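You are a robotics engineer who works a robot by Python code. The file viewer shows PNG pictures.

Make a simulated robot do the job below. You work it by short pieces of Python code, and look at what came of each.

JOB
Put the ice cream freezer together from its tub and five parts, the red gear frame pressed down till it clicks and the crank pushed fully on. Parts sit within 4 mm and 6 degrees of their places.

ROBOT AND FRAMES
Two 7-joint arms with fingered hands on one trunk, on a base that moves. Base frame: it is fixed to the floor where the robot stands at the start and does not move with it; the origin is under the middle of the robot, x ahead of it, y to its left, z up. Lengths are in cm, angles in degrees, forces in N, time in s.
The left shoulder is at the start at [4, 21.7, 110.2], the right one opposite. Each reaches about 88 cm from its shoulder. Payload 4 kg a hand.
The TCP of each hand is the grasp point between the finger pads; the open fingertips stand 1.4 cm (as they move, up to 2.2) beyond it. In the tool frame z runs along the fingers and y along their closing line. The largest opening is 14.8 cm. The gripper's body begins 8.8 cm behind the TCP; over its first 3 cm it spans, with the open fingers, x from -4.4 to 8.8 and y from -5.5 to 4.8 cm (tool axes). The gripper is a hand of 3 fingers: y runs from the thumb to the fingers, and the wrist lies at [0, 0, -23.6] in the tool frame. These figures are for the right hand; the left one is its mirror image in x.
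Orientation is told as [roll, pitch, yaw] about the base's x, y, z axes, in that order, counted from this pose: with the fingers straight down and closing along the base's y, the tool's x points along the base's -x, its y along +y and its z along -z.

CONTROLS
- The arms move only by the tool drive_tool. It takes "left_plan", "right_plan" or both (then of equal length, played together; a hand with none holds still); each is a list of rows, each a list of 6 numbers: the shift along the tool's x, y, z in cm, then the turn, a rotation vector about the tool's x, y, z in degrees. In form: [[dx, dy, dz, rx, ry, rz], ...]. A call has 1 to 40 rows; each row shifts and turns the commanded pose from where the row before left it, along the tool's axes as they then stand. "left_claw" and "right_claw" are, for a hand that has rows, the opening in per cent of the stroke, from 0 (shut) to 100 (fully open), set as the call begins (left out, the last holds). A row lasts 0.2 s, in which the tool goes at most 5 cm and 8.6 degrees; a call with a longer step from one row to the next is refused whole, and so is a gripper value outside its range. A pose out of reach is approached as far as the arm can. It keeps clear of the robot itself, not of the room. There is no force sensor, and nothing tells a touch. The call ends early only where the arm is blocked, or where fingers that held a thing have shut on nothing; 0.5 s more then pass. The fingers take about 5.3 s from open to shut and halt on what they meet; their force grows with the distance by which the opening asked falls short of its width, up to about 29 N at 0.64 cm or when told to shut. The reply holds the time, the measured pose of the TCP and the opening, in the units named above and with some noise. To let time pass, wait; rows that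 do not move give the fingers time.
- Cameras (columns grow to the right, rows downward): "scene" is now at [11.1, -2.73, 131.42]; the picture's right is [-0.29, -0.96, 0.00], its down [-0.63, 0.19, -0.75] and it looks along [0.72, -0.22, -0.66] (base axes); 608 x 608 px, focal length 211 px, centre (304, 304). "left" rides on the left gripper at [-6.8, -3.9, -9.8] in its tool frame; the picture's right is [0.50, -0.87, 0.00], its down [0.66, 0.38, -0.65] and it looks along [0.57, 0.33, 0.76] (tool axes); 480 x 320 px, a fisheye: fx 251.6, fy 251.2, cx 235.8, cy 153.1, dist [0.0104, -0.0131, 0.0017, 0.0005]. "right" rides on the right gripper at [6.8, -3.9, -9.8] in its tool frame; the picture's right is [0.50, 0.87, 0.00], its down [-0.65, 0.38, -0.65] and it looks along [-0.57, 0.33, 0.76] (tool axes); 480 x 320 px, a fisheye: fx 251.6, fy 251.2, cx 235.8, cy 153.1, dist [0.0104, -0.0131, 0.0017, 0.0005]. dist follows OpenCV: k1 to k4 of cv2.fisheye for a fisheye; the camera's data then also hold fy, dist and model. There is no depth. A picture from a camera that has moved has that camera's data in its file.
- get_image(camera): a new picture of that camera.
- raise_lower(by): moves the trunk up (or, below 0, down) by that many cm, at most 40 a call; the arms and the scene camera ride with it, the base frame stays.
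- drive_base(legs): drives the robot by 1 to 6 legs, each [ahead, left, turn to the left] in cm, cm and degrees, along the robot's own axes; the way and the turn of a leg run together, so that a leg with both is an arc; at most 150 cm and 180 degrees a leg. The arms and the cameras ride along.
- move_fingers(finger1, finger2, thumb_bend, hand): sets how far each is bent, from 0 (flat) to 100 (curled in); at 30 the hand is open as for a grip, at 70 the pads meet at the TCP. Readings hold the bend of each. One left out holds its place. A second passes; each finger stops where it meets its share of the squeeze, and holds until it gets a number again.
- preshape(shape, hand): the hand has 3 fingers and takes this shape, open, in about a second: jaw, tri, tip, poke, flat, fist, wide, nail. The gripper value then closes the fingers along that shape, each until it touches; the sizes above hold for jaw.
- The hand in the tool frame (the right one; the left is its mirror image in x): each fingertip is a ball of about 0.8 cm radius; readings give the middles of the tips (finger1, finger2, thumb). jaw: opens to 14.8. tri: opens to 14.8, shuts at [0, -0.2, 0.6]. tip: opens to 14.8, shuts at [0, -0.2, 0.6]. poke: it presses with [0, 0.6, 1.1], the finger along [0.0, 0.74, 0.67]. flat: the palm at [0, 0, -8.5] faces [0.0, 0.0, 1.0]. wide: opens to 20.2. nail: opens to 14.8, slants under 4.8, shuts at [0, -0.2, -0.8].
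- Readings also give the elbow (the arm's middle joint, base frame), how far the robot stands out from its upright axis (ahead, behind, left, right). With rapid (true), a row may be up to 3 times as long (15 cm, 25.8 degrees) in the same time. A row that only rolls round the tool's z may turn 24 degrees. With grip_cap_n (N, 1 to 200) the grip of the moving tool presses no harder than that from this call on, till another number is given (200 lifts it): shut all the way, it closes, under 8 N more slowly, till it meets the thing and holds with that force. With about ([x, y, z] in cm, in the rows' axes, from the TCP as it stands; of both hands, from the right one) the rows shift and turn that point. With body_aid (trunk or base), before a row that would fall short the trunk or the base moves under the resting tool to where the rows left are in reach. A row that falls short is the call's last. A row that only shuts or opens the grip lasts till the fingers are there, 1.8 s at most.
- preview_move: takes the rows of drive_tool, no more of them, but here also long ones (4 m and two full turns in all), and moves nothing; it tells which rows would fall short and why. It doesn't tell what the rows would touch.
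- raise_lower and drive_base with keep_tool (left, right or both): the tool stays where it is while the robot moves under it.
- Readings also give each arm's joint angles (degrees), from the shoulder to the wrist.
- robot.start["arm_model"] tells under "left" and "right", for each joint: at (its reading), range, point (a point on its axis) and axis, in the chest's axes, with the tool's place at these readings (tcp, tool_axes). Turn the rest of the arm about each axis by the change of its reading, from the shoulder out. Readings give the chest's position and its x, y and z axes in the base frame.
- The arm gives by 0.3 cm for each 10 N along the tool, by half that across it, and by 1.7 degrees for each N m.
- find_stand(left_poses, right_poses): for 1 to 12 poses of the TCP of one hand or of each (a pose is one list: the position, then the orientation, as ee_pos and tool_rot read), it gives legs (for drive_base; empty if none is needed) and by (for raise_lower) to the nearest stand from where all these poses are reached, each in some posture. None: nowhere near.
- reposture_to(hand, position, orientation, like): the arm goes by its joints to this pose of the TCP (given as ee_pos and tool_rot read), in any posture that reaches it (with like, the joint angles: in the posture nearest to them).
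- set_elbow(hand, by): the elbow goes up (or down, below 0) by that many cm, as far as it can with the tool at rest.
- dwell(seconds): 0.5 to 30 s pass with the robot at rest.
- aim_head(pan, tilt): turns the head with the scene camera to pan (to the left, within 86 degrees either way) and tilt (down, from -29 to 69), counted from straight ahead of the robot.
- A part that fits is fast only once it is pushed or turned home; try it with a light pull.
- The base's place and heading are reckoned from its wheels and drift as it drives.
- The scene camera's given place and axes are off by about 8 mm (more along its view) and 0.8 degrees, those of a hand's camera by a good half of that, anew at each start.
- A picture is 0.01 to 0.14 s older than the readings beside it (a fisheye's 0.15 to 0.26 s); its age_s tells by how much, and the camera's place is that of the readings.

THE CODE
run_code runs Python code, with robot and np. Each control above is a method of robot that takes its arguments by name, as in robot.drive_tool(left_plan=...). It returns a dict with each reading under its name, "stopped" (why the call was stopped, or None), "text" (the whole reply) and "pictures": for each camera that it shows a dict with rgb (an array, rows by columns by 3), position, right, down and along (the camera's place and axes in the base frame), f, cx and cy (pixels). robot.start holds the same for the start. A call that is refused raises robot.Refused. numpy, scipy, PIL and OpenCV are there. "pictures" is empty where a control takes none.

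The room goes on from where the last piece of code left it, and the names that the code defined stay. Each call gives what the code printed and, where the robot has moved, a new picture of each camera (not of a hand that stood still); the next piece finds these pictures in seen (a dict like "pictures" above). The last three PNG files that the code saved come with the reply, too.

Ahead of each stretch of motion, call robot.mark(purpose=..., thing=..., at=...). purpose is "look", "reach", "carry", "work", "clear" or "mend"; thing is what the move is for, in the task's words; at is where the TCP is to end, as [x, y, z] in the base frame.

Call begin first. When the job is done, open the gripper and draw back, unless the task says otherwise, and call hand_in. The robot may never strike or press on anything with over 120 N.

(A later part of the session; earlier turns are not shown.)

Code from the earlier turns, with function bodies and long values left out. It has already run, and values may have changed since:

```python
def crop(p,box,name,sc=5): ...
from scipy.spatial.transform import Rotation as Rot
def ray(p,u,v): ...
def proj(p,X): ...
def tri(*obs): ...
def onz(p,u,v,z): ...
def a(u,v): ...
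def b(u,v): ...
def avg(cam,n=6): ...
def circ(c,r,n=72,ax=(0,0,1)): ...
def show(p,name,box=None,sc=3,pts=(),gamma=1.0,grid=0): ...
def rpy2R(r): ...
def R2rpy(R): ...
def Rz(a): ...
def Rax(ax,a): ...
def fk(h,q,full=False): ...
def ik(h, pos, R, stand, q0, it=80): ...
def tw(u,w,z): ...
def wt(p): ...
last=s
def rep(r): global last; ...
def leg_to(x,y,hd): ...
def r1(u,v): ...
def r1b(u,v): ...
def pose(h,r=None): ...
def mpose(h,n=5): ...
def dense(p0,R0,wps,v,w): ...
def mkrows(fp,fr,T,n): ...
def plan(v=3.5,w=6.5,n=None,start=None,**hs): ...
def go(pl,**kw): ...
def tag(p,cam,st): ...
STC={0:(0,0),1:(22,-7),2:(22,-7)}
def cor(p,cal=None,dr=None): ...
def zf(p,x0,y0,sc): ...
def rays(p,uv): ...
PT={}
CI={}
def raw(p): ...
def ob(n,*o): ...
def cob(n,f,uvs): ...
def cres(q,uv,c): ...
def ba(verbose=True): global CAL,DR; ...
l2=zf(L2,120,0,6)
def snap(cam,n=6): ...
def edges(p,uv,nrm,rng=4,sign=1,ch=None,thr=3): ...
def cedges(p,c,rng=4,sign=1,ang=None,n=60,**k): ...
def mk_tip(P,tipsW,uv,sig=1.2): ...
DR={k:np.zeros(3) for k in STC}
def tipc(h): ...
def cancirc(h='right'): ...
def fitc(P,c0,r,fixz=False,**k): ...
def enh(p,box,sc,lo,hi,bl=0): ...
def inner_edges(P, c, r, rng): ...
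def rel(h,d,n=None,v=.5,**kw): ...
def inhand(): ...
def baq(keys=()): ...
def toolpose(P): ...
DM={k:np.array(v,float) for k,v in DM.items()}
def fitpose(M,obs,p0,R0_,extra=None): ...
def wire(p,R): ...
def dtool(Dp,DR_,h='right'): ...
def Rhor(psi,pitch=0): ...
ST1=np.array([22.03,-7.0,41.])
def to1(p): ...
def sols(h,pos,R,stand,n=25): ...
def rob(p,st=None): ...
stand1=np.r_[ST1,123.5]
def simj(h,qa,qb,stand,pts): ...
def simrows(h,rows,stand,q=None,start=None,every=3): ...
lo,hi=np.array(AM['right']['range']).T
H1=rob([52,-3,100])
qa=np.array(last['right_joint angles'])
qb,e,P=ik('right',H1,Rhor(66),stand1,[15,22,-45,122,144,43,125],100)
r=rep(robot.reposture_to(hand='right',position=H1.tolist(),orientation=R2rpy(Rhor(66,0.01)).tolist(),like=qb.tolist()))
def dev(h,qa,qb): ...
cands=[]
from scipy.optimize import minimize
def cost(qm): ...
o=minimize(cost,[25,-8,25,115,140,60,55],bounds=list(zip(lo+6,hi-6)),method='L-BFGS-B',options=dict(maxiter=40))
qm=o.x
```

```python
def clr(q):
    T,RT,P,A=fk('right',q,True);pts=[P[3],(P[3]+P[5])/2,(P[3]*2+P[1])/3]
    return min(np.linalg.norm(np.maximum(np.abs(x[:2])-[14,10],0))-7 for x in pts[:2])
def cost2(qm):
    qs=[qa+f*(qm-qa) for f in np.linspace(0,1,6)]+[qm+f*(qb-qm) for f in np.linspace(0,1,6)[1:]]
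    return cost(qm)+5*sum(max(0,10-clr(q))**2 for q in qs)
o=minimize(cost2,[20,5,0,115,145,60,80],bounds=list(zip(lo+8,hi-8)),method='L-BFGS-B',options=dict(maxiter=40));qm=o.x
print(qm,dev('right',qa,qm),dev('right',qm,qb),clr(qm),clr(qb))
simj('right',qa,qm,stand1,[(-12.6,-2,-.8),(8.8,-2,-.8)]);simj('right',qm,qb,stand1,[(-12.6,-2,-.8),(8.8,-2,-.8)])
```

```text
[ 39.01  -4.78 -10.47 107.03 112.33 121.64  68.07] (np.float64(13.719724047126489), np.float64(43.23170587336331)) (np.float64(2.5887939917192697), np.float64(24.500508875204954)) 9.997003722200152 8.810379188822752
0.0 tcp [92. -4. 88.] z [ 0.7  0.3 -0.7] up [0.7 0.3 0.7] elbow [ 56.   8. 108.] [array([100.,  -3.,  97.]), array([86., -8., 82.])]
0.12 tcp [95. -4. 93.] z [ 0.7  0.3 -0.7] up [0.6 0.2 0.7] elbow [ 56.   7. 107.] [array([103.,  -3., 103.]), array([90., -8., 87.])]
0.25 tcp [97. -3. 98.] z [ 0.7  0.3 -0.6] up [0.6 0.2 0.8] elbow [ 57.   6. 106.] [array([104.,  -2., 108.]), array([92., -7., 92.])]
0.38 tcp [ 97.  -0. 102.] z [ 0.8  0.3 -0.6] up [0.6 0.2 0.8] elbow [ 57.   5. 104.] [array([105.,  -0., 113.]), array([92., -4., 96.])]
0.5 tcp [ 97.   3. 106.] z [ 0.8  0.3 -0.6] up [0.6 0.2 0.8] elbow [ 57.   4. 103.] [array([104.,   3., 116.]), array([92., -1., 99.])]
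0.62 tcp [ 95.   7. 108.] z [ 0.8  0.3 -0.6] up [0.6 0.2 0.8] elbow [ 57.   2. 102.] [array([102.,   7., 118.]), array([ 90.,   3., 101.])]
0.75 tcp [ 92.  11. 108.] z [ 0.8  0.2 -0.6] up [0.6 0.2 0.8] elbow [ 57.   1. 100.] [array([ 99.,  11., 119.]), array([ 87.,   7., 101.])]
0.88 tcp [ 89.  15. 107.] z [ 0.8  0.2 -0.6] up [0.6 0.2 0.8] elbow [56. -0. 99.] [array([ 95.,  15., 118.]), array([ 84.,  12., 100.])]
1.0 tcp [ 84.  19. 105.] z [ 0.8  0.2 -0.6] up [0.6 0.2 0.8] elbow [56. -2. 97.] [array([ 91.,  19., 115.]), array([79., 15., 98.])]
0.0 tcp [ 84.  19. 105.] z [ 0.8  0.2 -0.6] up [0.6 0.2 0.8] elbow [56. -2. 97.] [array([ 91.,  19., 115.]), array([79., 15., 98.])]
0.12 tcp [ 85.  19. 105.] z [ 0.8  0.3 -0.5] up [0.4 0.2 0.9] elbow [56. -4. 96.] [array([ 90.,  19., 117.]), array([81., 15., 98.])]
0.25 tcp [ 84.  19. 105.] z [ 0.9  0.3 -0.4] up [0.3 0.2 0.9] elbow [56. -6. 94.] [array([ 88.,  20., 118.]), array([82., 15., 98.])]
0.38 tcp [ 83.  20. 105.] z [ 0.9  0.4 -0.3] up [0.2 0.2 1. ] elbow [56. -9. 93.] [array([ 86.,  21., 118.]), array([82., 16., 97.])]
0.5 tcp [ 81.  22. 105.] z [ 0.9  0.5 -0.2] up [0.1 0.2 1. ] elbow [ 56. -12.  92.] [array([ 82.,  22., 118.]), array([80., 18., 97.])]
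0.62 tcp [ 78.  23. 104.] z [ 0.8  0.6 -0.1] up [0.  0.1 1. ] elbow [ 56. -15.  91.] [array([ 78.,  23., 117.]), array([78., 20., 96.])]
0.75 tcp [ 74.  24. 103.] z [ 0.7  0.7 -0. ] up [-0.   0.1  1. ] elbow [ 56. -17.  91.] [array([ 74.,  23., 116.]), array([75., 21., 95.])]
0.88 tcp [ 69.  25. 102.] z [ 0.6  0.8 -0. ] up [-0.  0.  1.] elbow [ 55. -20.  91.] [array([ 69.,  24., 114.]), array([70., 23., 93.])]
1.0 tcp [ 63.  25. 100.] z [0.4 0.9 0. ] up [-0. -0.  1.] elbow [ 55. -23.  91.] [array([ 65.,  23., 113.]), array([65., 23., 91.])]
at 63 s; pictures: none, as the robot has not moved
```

```python
def wfk(h,q,stand):
    T,RT=fk(h,q);Rc=Rz(stand[2]);return Rc@T+[stand[0],stand[1],stand[3]],Rot.from_matrix(Rc@RT).as_matrix()
T,RT=wfk('right',qm,np.r_[ST1,123.2])
r=rep(robot.reposture_to(hand='right',position=T.tolist(),orientation=R2rpy(RT).tolist(),like=qm.tolist()));print(r['right_fingertips'],r['text'].split('\n')[-1])
r=rep(robot.reposture_to(hand='right',position=H1.tolist(),orientation=R2rpy(Rhor(66,0.01)).tolist(),like=qb.tolist()));print(r['right_fingertips'],r['text'].split('\n')[-1])
R26=snap('right',4);L26=snap('left',4)
r26=show(cor(R26),'a.png',None,3,gamma=.8)
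l26=show(cor(L26),'b.png',None,3,gamma=.7)
```

```text
Traceback (most recent call last):
  File "code55", line 5, in <module>
    r=rep(robot.reposture_to(hand='right',position=T.tolist(),orientation=R2rpy(RT).tolist(),like=qm.tolist()));print(r['right_fingertips'],r['text'].split('\n')[-1])
          ~~~~~~~~~~~~~~~~~~^^^^^^^^^^^^^^^^^^^^^^^^^^^^^^^^^^^^^^^^^^^^^^^^^^^^^^^^^^^^^^^^^^^^^^^^^^^^^^^^^^
Refused: it found no way there; nothing moved
at 63 s; pictures: scene
```

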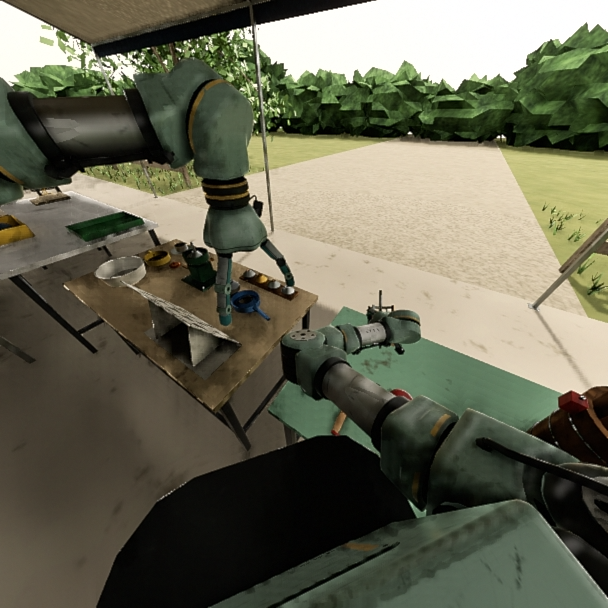

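```python
C2=[]
for q2min in (8,16,24):
    b_=list(zip(lo+8,hi-8));b_[1]=(q2min,60)
    def c3(qm): return cost2(qm)+2*max(0,dev('right',qa,qm)[0]-15)**2+2*max(0,dev('right',qm,qb)[0]-15)**2
    o=minimize(c3,[30,q2min,0,115,140,70,80],bounds=b_,method='L-BFGS-B',options=dict(maxiter=20));q=o.x;C2.append(q)
    T,RT=wfk('right',q,stand1);print(q,dev('right',qa,q),dev('right',q,qb),T,RT[:,2],-RT[:,0])
simj('right',qa,C2[1],stand1,[(-12.6,-2,-.8),(8.8,-2,-.8)])
```

```text
[ 31.18   8.    -9.47 121.2  106.66 142.53  54.33] (np.float64(15.132353441885453), np.float64(39.49187204610112)) (np.float64(5.19886361973139), np.float64(30.244138195792438)) [ 83.56   7.56 101.  ] [ 0.74  0.14 -0.66] [0.62 0.23 0.75]
[ 32.65  16.    -8.12 123.87 103.08 156.    45.02] (np.float64(15.114812068458832), np.float64(39.28513035864474)) (np.float64(5.544614471750575), np.float64(34.27083892103029)) [ 85.12   3.13 102.47] [ 0.73  0.1  -0.68] [0.64 0.23 0.73]
[ 27.19  24.    -5.96 129.23 106.59 156.    51.97] (np.float64(15.041013058010076), np.float64(40.47874451659762)) (np.float64(6.336732622367005), np.float64(39.00129090341463)) [ 85.72  -2.9  101.98] [ 0.76  0.05 -0.65] [0.64 0.16 0.76]
0.0 tcp [92. -4. 88.] z [ 0.7  0.3 -0.7] up [0.7 0.3 0.7] elbow [ 56.   8. 108.] [array([100.,  -3.,  97.]), array([86., -8., 82.])]
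0.12 tcp [95. -7. 93.] z [ 0.7  0.2 -0.7] up [0.6 0.2 0.7] elbow [ 57.   6. 106.] [array([103.,  -6., 103.]), array([ 89., -11.,  87.])]
0.25 tcp [96. -9. 98.] z [ 0.7  0.2 -0.6] up [0.6 0.2 0.8] elbow [ 59.   3. 104.] [array([104.,  -9., 109.]), array([ 91., -13.,  92.])]
0.38 tcp [ 97.  -9. 103.] z [ 0.8  0.2 -0.6] up [0.6 0.2 0.8] elbow [ 60.   1. 103.] [array([104.,  -9., 113.]), array([ 91., -13.,  97.])]
0.5 tcp [ 96.  -8. 106.] z [ 0.8  0.2 -0.6] up [0.6 0.2 0.8] elbow [ 61.  -2. 101.] [array([103.,  -8., 117.]), array([ 91., -12., 100.])]
0.62 tcp [ 95.  -5. 108.] z [ 0.8  0.1 -0.6] up [0.6 0.2 0.8] elbow [61. -5. 99.] [array([102.,  -5., 119.]), array([ 89.,  -9., 102.])]
0.75 tcp [ 92.  -2. 108.] z [ 0.8  0.1 -0.6] up [0.6 0.2 0.8] elbow [62. -8. 98.] [array([100.,  -2., 119.]), array([ 87.,  -6., 102.])]
0.88 tcp [ 89.   1. 106.] z [ 0.8  0.1 -0.6] up [0.6 0.2 0.8] elbow [ 62. -11.  97.] [array([ 97.,   1., 117.]), array([ 84.,  -3., 100.])]
1.0 tcp [ 85.   3. 102.] z [ 0.7  0.1 -0.7] up [0.6 0.2 0.7] elbow [ 62. -14.  95.] [array([ 93.,   4., 112.]), array([79., -1., 97.])]
at 63 s; pictures: none, as the robot has not moved
```

```python
def repq(h,q,stand):
    T,RT=wfk(h,q,stand)
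    try:
        r=rep(robot.reposture_to(hand=h,position=T.tolist(),orientation=R2rpy(RT).tolist(),like=[float(x) for x in q]));print(r[h+'_fingertips'],r['text'].split('\n')[-1]);return True
    except robot.Refused as e: print('refused',e);return False
ok=False
for q in (C2[1],C2[2]):
    if repq('right',q,np.r_[ST1,123.2]): ok=True;break
if ok:
    pl=plan(v=3,w=5,right=[(H1,Rhor(66))]);print(robot.preview_move(**pl)['text']);simrows('right',pl['right_plan'],stand1)
```

```text
refused it found no way there; nothing moved
stopped: None t 67.9 base [22.17, -7.44, 41.1] chest [21.99, -6.98, 123.1]
  left [57.39, 20.72, 119.72] [0.0, 0.1, 40.9] w 14.78 q [118.2, 8.7, -92.8, 85.7, -100.2, 114.7, -50.7] elbow [32.99, 34.94, 140.06]
  right [85.7, -3.0, 101.7] [-7.8, -48.9, 14.0] w 5.78 q [42.0, 51.8, -39.8, 129.8, 140.8, 145.8, 101.8] elbow [70.55, -29.45, 106.97]
[[1.86, 1.52, 0.32], [-1.8, 1.52, 0.29], [-0.02, -4.33, 0.46]] head pan, tilt: [-16.8, 41.4]
every row is in reach
right fingertips at the last pose, as now bent (base frame): [[62.1, 25.9, 97.9], [62.0, 25.9, 101.6], [67.6, 23.7, 99.9]]
2 [ 82.   1. 101.] [ 36.  47. -39. 135. 139. 136. 106.] 0.0 [ 69. -29. 104.]
5 [ 78.   7. 101.] [ 29.  41. -40. 139. 137. 119. 111.] 0.0 [ 66. -27.  99.]
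8 [ 73.  13. 101.] [ 23.  36. -44. 138. 136.  98. 118.] 0.0 [ 63. -26.  96.]
11 [ 68.  19. 100.] [ 21.  32. -49. 133. 136.  75. 127.] 0.0 [ 61. -25.  94.]
14 [ 64.  24. 100.] [ 21.  29. -53. 125. 135.  54. 136.] 0.0 [ 59. -24.  93.]
15 [ 63.  25. 100.] [ 21.  28. -54. 123. 135.  51. 137.] 0.0 [ 59. -23.  93.]
at 68 s; pictures: scene, right
```

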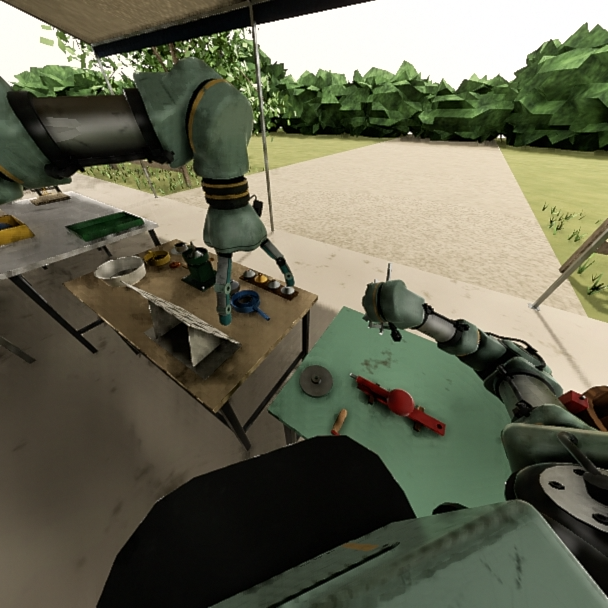

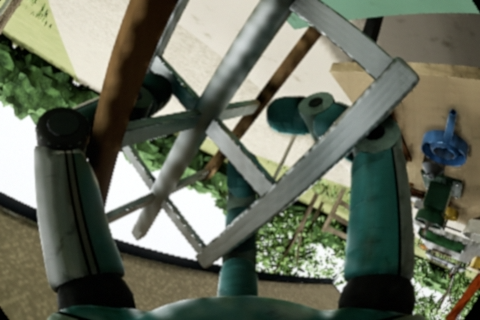

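```python
top=H1+Rhor(66)@[-12.4,-1.7,-1]
pl=plan(v=3,w=5,right=[(H1,Rhor(66))],left=[(np.r_[top[:2],119.5],rpy2R([0,0,94.5]))]);pv=robot.preview_move(**pl);print(pv['text'])
if pv['text'].startswith('every'):
    r=go(pl,left_claw=50);print(r['right_fingertips'])
    R26=snap('right',5);L26=snap('left',5);S26=snap('scene',5)
    r26=show(cor(R26),'a.png',None,3,gamma=.8)
    l26=show(cor(L26),'b.png',None,3,gamma=.7)
    s26=show(cor(S26),'c.png',(170,200,330,380),6,gamma=.7)
```

```text
every row is in reach
left fingertips at the last pose, as now bent (base frame): [[59.5, 30.1, 118.9], [60.7, 15.9, 118.9], [72.4, 24.0, 118.9]]
right fingertips at the last pose, as now bent (base frame): [[62.1, 25.9, 97.9], [62.0, 25.9, 101.6], [67.6, 23.7, 99.9]]
stopped: None t 72.3 base [22.17, -7.44, 41.1] chest [21.96, -6.94, 123.13]
  left [64.33, 23.43, 119.62] [0.2, 0.2, 94.6] w 7.44 q [116.0, -0.4, -96.4, 62.4, -104.2, 118.9, -13.8] elbow [37.56, 31.0, 138.75]
  right [63.47, 25.05, 99.98] [-67.5, -89.7, 133.6] w 5.76 q [22.9, 28.3, -55.1, 123.3, 133.8, 52.5, 137.7] elbow [60.15, -22.69, 92.91]
[[2.03, 1.53, 0.36], [-1.8, 1.52, 0.29], [-0.02, -4.33, 0.46]]
at 72 s; pictures: scene, right, left, a.png, b.png, c.png
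```

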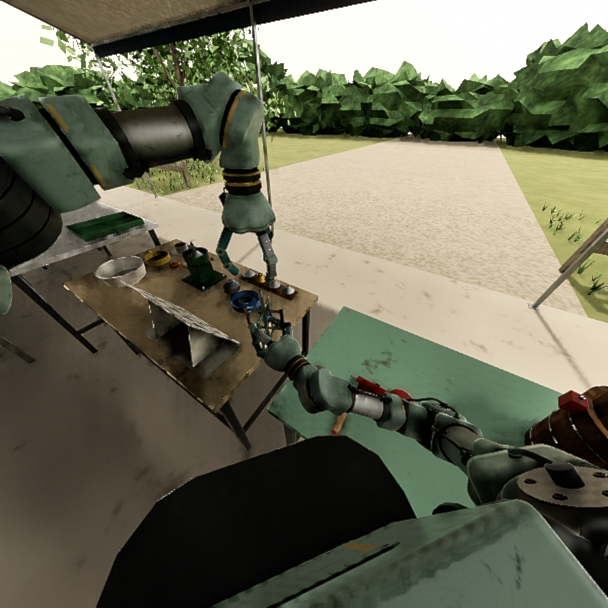

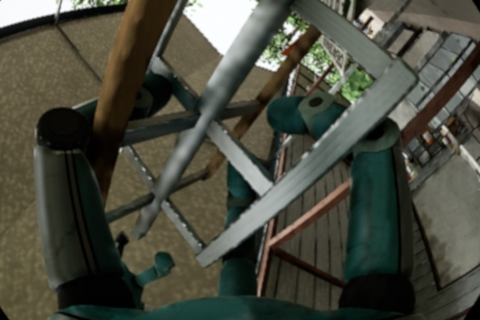

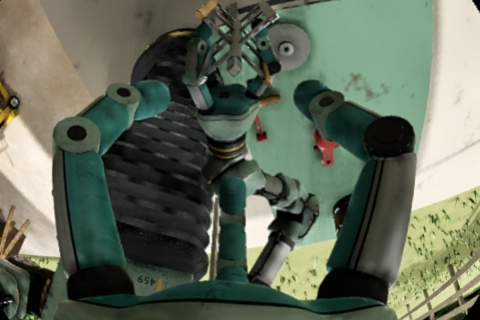

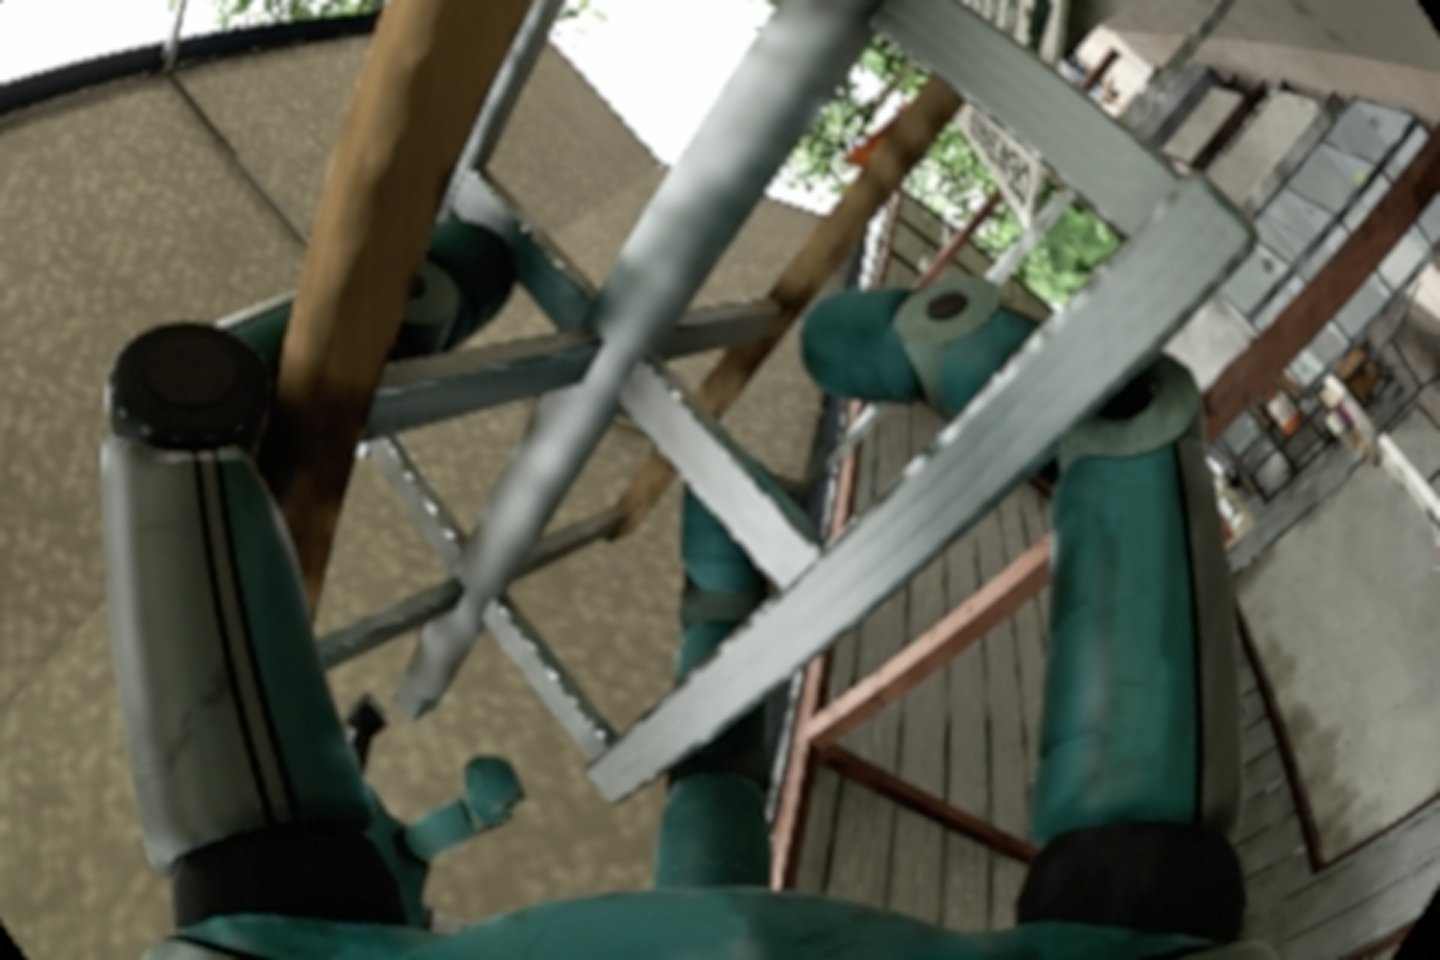

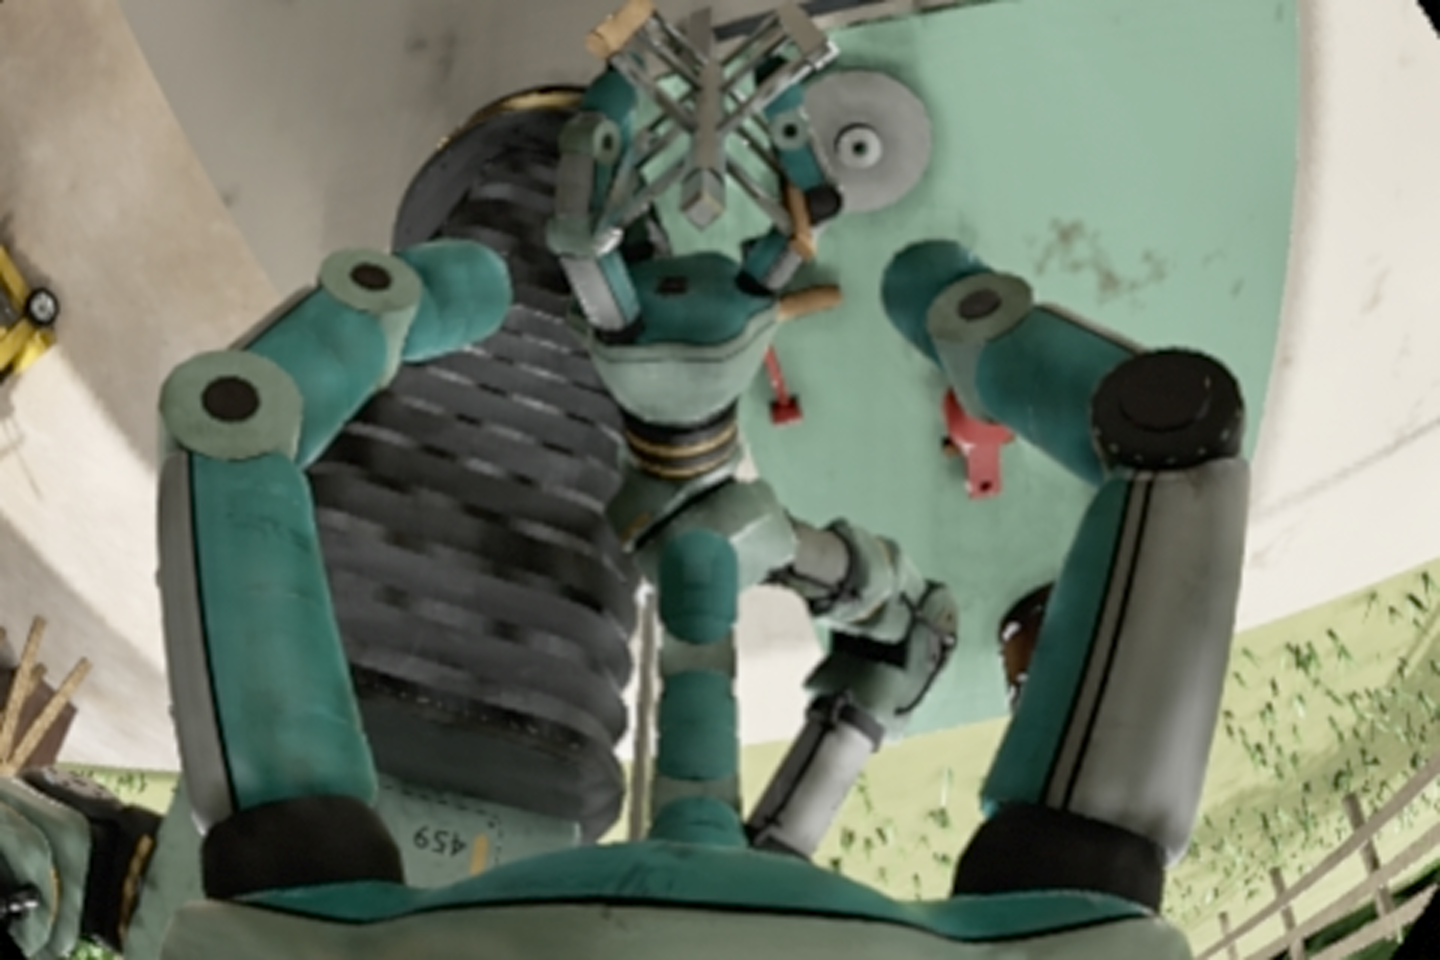

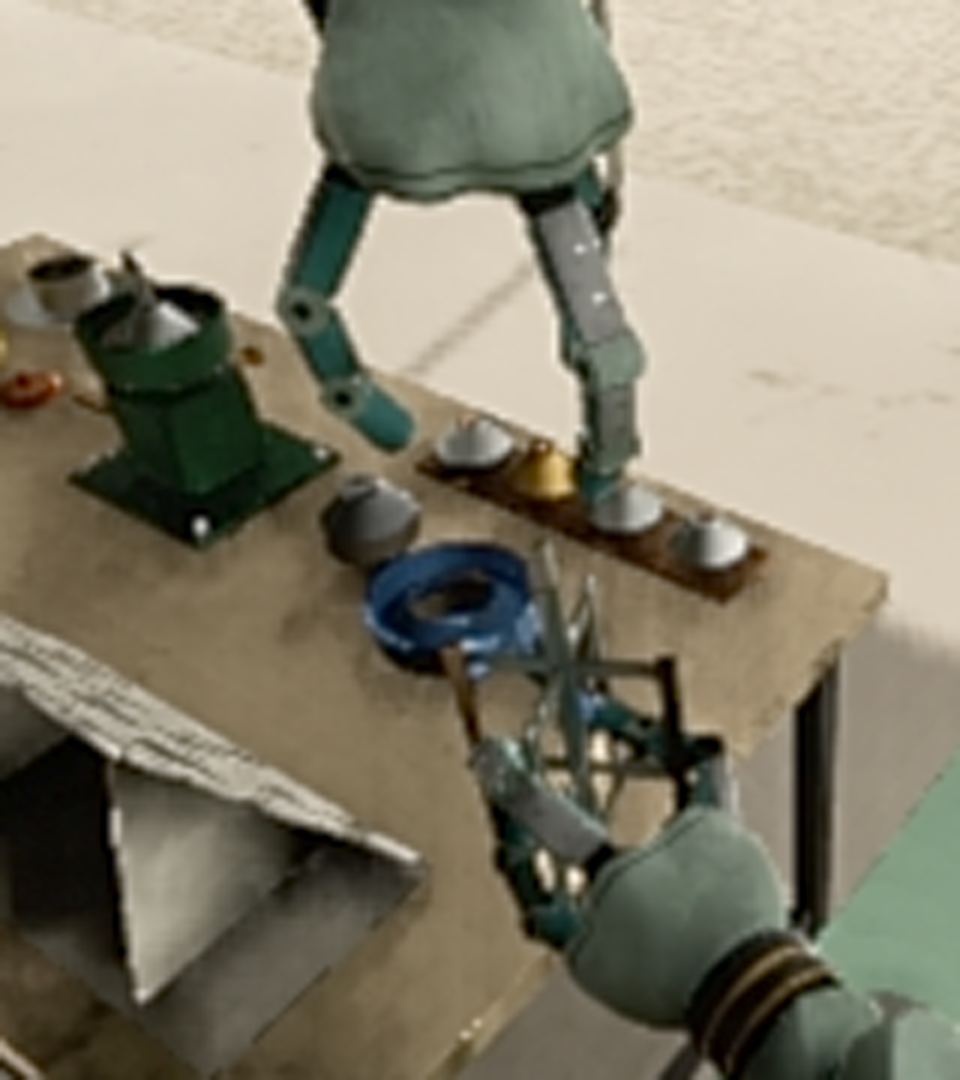

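```python
TC=CI['rim'][:3].copy();cur=np.array([21.96,-6.94,41.0]);ST2=np.r_[tw(-29.8,-18,0)[:2],-39.];print(ST2)
def legs_of(wps,cur):
    L=[];tr=[]
    for w_ in wps:
        d=w_[2]-cur[2];v=Rz(-(cur[2]+d/2))@np.r_[w_[:2]-cur[:2],0]/np.sinc(d/360);L.append([float(v[0]),float(v[1]),float(d)])
        for f in np.linspace(0,1,8): tr.append(np.r_[cur[:2]+(Rz(cur[2]+f*d/2)@v*f*np.sinc(f*d/360))[:2],cur[2]+f*d])
        cur=w_
    return L,tr
wps=[np.r_[cur[:2]+a_*(ST2-cur)[:2],cur[2]+b_*(ST2-cur)[2]] for a_,b_ in ((.08,.35),(.22,.7),(.45,.93),(1,1))]
L,tr=legs_of(wps,cur);print(np.round(L,1))
for n,pr in dict(dasher=(52,-5,0),cam=(45,-11,0),wrist=(31,-13,0),elbow=(18.5,-37,0)).items():
    print(n,[round(min(np.linalg.norm((rob(pr,t)-X)[:2]) for t in tr),1) for X in (TC,PT['lugL1'],np.array([-19,-111,0]))])
print('max u',max(wt(np.r_[t[:2],0])[0] for t in tr))
print([wt(onz(cor(raw(o[0])),o[1],o[2],70.2)) for o in (b(490,0),b(820,235),a(1250,628),a(600,708),l2(620,449))])
```

```text
[ 15.75 -46.12 -39.  ]
[[ -1.9  -2.6 -28. ]
 [ -0.8  -5.6 -28. ]
 [  2.4  -8.8 -18.4]
 [ 10.  -19.4  -5.6]]
dasher [np.float64(19.2), np.float64(15.2), np.float64(77.4)]
cam [np.float64(26.5), np.float64(22.1), np.float64(68.8)]
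wrist [np.float64(40.3), np.float64(35.8), np.float64(61.7)]
elbow [np.float64(37.8), np.float64(30.7), np.float64(35.6)]
max u -29.437825680316863
[array([ -0.36, -31.78,  70.2 ]), array([-1.05, -5.21, 70.2 ]), array([ -0.47, -31.11,  70.2 ]), array([-1.77, 16.32, 70.2 ]), array([-1.48, 37.55, 70.2 ])]
at 72 s; pictures: none, as the robot has not moved
```

```python
ST2=np.r_[tw(-29.8,-17,0)[:2],-42.]
wps=[np.r_[cur[:2]+a_*(ST2-cur)[:2],cur[2]+b_*(ST2-cur)[2]] for a_,b_ in ((.08,.35),(.22,.7),(.45,.97),(1,1))]
L,tr=legs_of(wps,cur);print(min(np.linalg.norm((rob((52,-5,0),t)-TC)[:2]) for t in tr),max(wt(np.r_[t[:2],0])[0] for t in tr))
robot.mark(purpose='carry',thing='dasher',at=rob([52,-3,100],ST2).tolist())
r=rep(robot.drive_base(legs=L));print(r['right_fingertips'],r['chest axes'])
CUR=3;STC[3]=tuple(ST2[:2]);DR[3]=np.zeros(3)
R27=snap('right',5);L27=snap('left',6);S27=snap('scene',6)
r27=show(cor(R27),'a.png',None,3,gamma=.8)
l27=show(cor(L27),'b.png',(80,0,380,150),5,[[PT['pinR'],PT['pinL']]],gamma=.7)
s27=show(cor(S27),'c.png',(0,200,320,480),4,[[PT['pinR'],PT['pinL'],PT['hole']]],gamma=.7)
```

```text
20.239880263615525 -29.37007901758703
stopped: None t 78.4 base [15.33, -45.7, -42.7] chest [15.53, -45.84, 123.17]
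  left [50.4, -84.33, 119.55] [0.1, 0.1, 11.0] w 7.45 q [116.0, -0.4, -96.4, 62.5, -104.1, 118.8, -13.7] elbow [55.01, -56.8, 138.85]
  right [52.1, -83.31, 99.92] [-59.6, -89.6, 41.8] w 5.76 q [22.9, 28.3, -55.1, 123.3, 133.9, 52.5, 137.7] elbow [4.11, -84.94, 92.9]
[[2.03, 1.53, 0.36], [-1.8, 1.52, 0.29], [-0.02, -4.33, 0.46]] [[0.7361, -0.6769, -0.0029], [0.6769, 0.7361, 0.0013], [0.0012, -0.003, 1.0]]
at 78 s; pictures: scene, right, left, a.png, b.png, c.png
```

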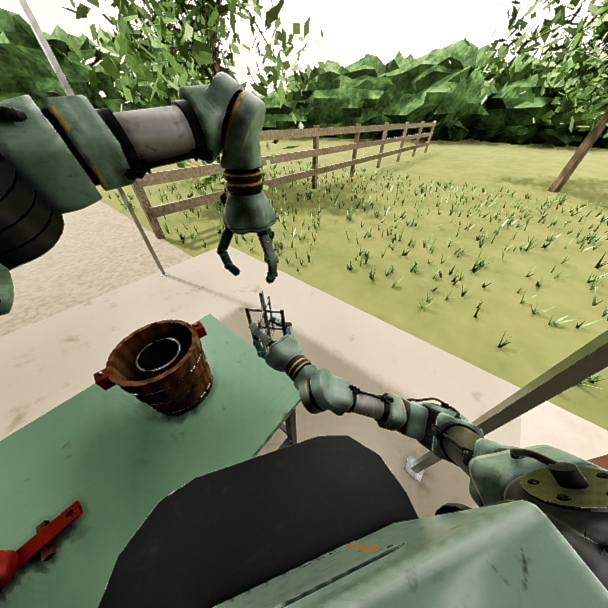

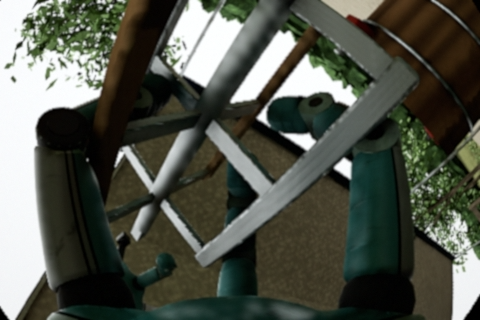

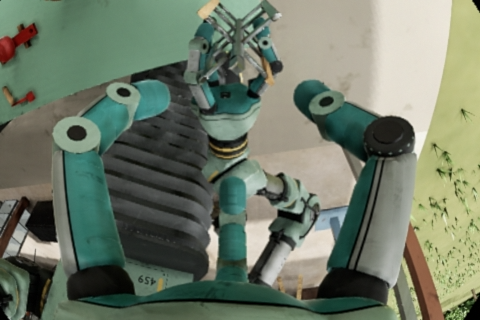

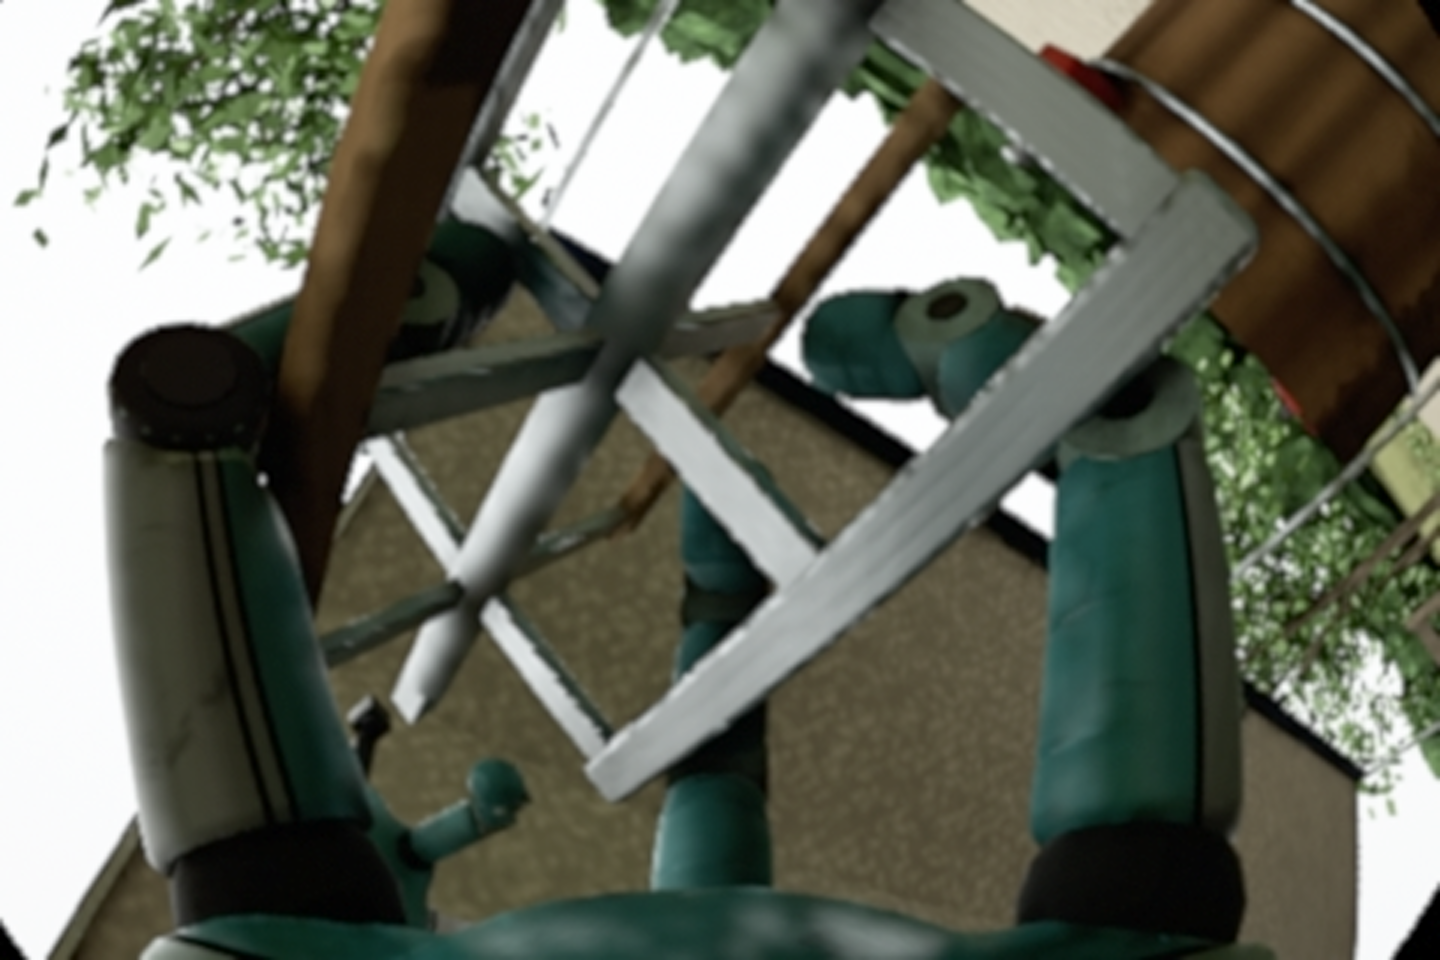

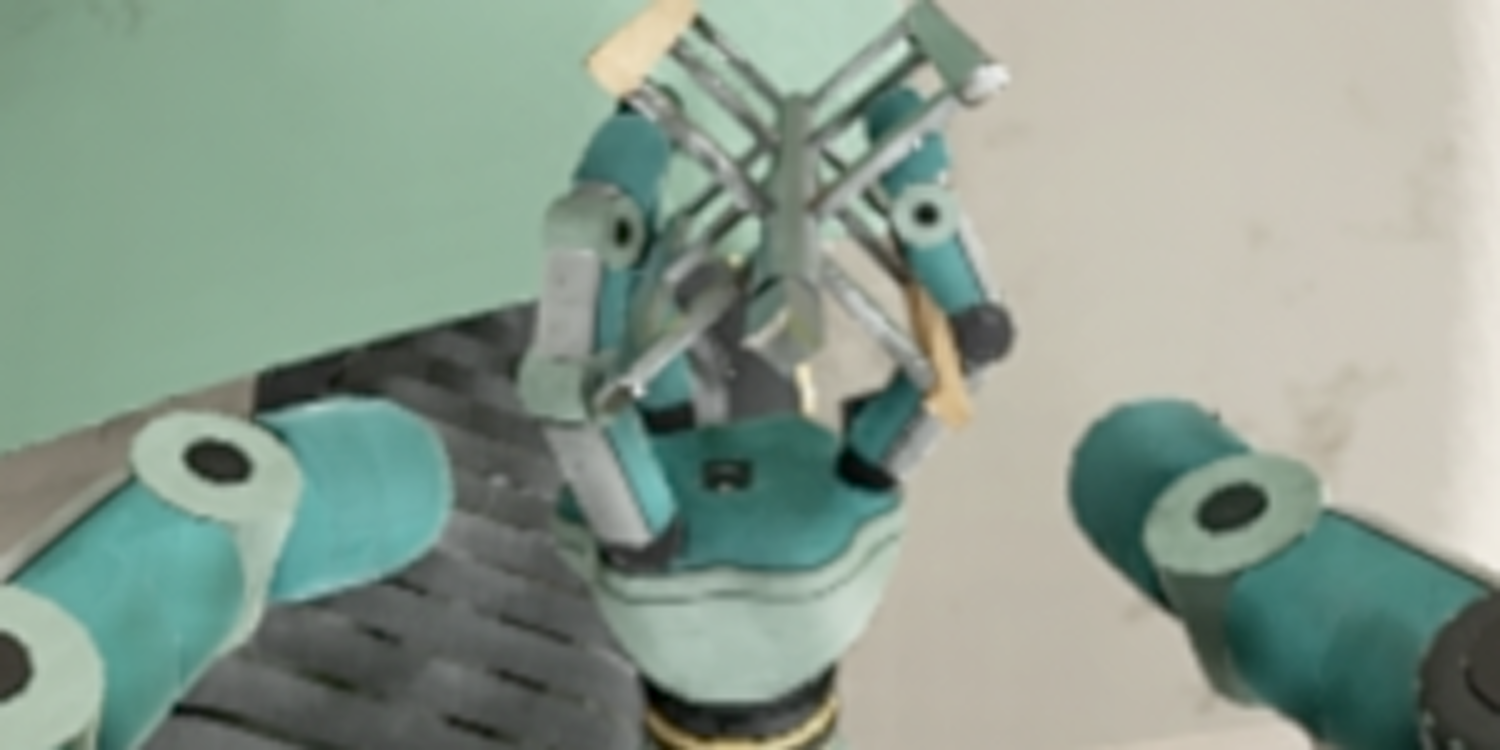

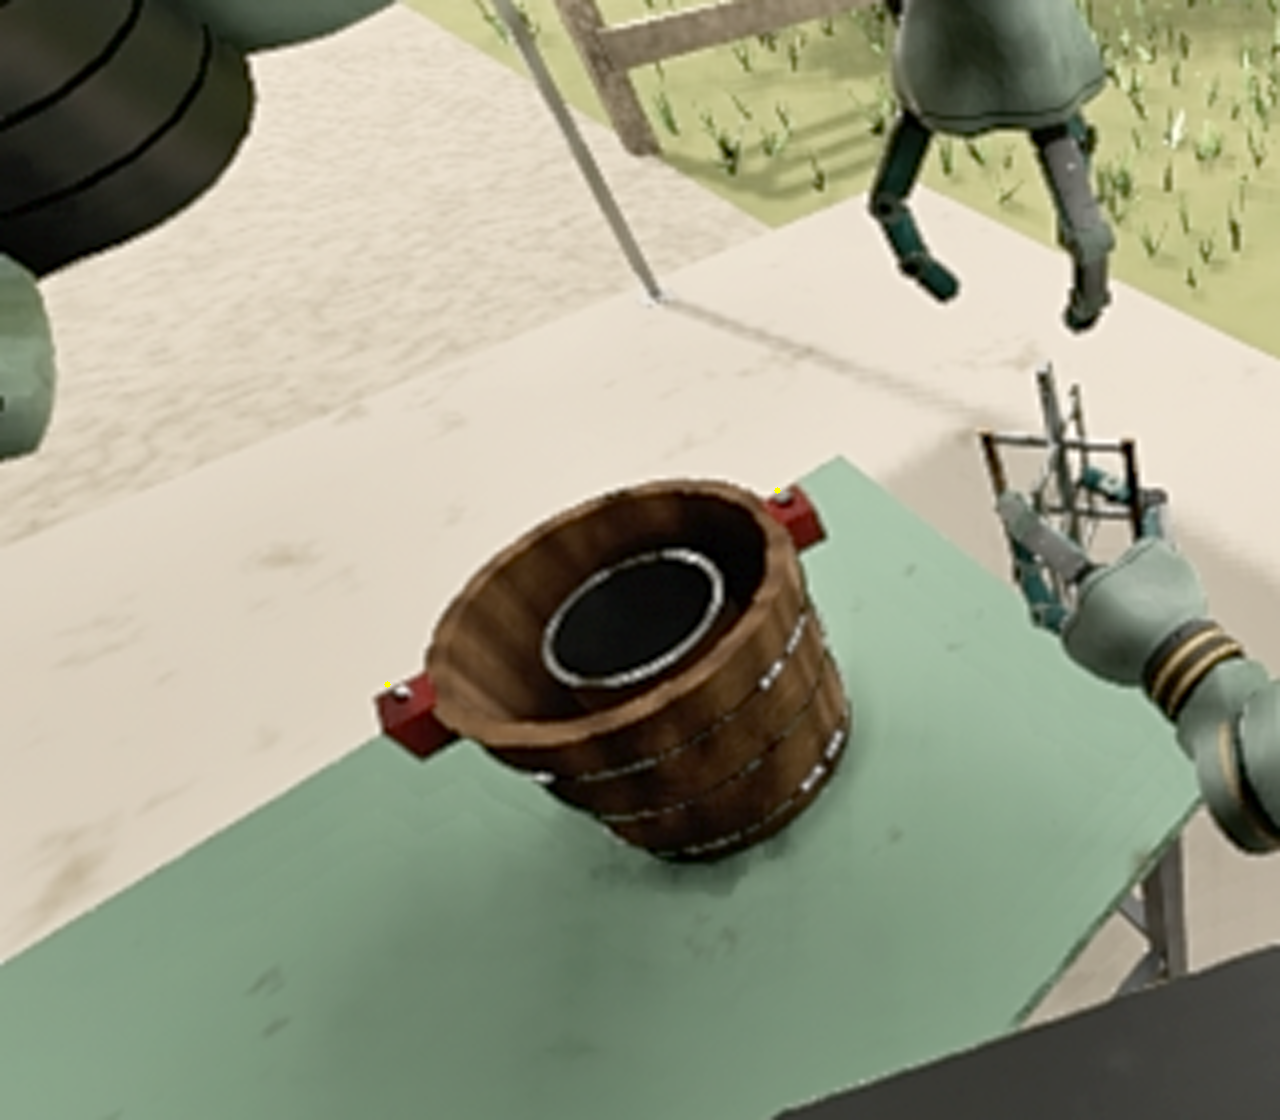

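```python
p,R=pose('right');Rt=np.c_[[0,.707,-.707],[0,-.707,-.707],[-1,0,0]]
oR=[('dtop',r27(410,712)),('d2',r27(1255,232)),('d3',r27(615,801)),('j2',r27(622,342)),('j3',r27(478,585)),('d8',r27(362,452)),('d7',r27(620,538))]
oL=[('dtop',l26(703,207)),('d7',l27(598,68)),('d8',l27(1001,72)),('d4',l27(960,418)),('d3',l27(600,408)),('j3',l27(788,222))]
oS=[('dtop',s27(1044,369))]
Dp,DR_=fitpose(DM,oR,p+R@[9,-1.7,-1],R@Rt);print(Dp,Dp+DR_@DM['dtop'],DR_[:,2])
Dp2,DR2=fitpose(DM,oR+oL[1:]+oS,Dp,DR_);print(Dp2,Dp2+DR2@DM['dtop'],DR2[:,2],np.degrees(np.arctan2(DR2[1,0],DR2[0,0])))
print(tri(oR[0][1],(cor(L27),)+l26(703,207)[1:],oS[0][1]),tri(oR[0][1],(cor(L27),)+l26(703,207)[1:]))
pL,RL=pose('left');print(proj(cor(L27),pL+np.array(last['left_fingertips'])@RL.T),proj(cor(R27),pL+np.array(last['left_fingertips'])@RL.T),r27(493,783)[1:])
```

```text
res [-0.2  0.2 -0.4 -0.4 -0.2  0.5  0.3  2.   0.8  0.1 -2.  -5.5  1.3 -0.4]
[ 50.86 -84.92  90.88] [ 50.98 -85.06 112.24] [ 0.01 -0.01  1.  ]
res [-0.5  0.4 -0.2 -0.4  0.1  0.2  0.   1.9  0.5  0.2 -3.  -5.3  0.7 -0.9 -1.  -1.2 -1.3  0.2 -1.5 -1.2  1.4  0.7  0.2  2.   0.7 -3.2]
[ 50.83 -84.93  90.87] [ 50.95 -85.07 112.24] [ 0.01 -0.01  1.  ] 114.21346093678741
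(array([ 50.88, -84.84, 111.55]), [0.27, 0.11, 0.18]) (array([ 51.91, -85.16, 113.97]), [0.02, 0.02])
[[148.26 100.55]
 [228.88 188.79]
 [304.59  98.2 ]] [[165.6  262.15]
 [119.27 312.59]
 [ 95.73 239.68]] (164.0, 260.6666666666667)
at 78 s; pictures: none, as the robot has not moved
```

```python
top=Dp2+DR2@DM['dtop'];G=top+[0,0,-1.4]
robot.mark(purpose='reach',thing='dasher',at=G.tolist())
RL=rpy2R([0,0,11])
r=go(plan(v=2,left=[(G+[0,0,4],RL),(G,RL)]),left_claw=22);print(r['left_fingertips'])
R28=snap('right',5);L28=snap('left',6)
pL,RL_=pose('left');tl=pL+np.array(r['left_fingertips'])@RL_.T;q=cor(L28)
l28=show(q,'a.png',(130,0,330,220),5,[wire(Dp2,DR2)]+[circ(t,.83,30,t-q['position']) for t in tl],gamma=.7)
q=cor(R28)
r28=show(q,'b.png',(80,170,220,300),7,[wire(Dp2,DR2)]+[circ(t,.83,30,t-q['position']) for t in tl],gamma=.6)
```

```text
stopped: None t 80.3 base [15.34, -45.69, -42.7] chest [15.65, -45.59, 123.08]
  left [51.11, -84.96, 110.65] [0.0, 0.1, 11.1] w 3.24 q [106.8, 1.2, -97.0, 68.7, -107.3, 109.7, -5.3] elbow [57.4, -57.38, 133.19]
  right [52.07, -83.15, 99.87] [-69.2, -89.8, 51.5] w 5.76 q [22.9, 28.3, -55.1, 123.3, 133.8, 52.4, 137.8] elbow [4.05, -85.02, 92.94]
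[[-2.07, 1.17, 0.58], [1.98, 1.15, 0.62], [0.06, -2.38, 0.62]]
at 80 s; pictures: scene, right, left, a.png, b.png
```

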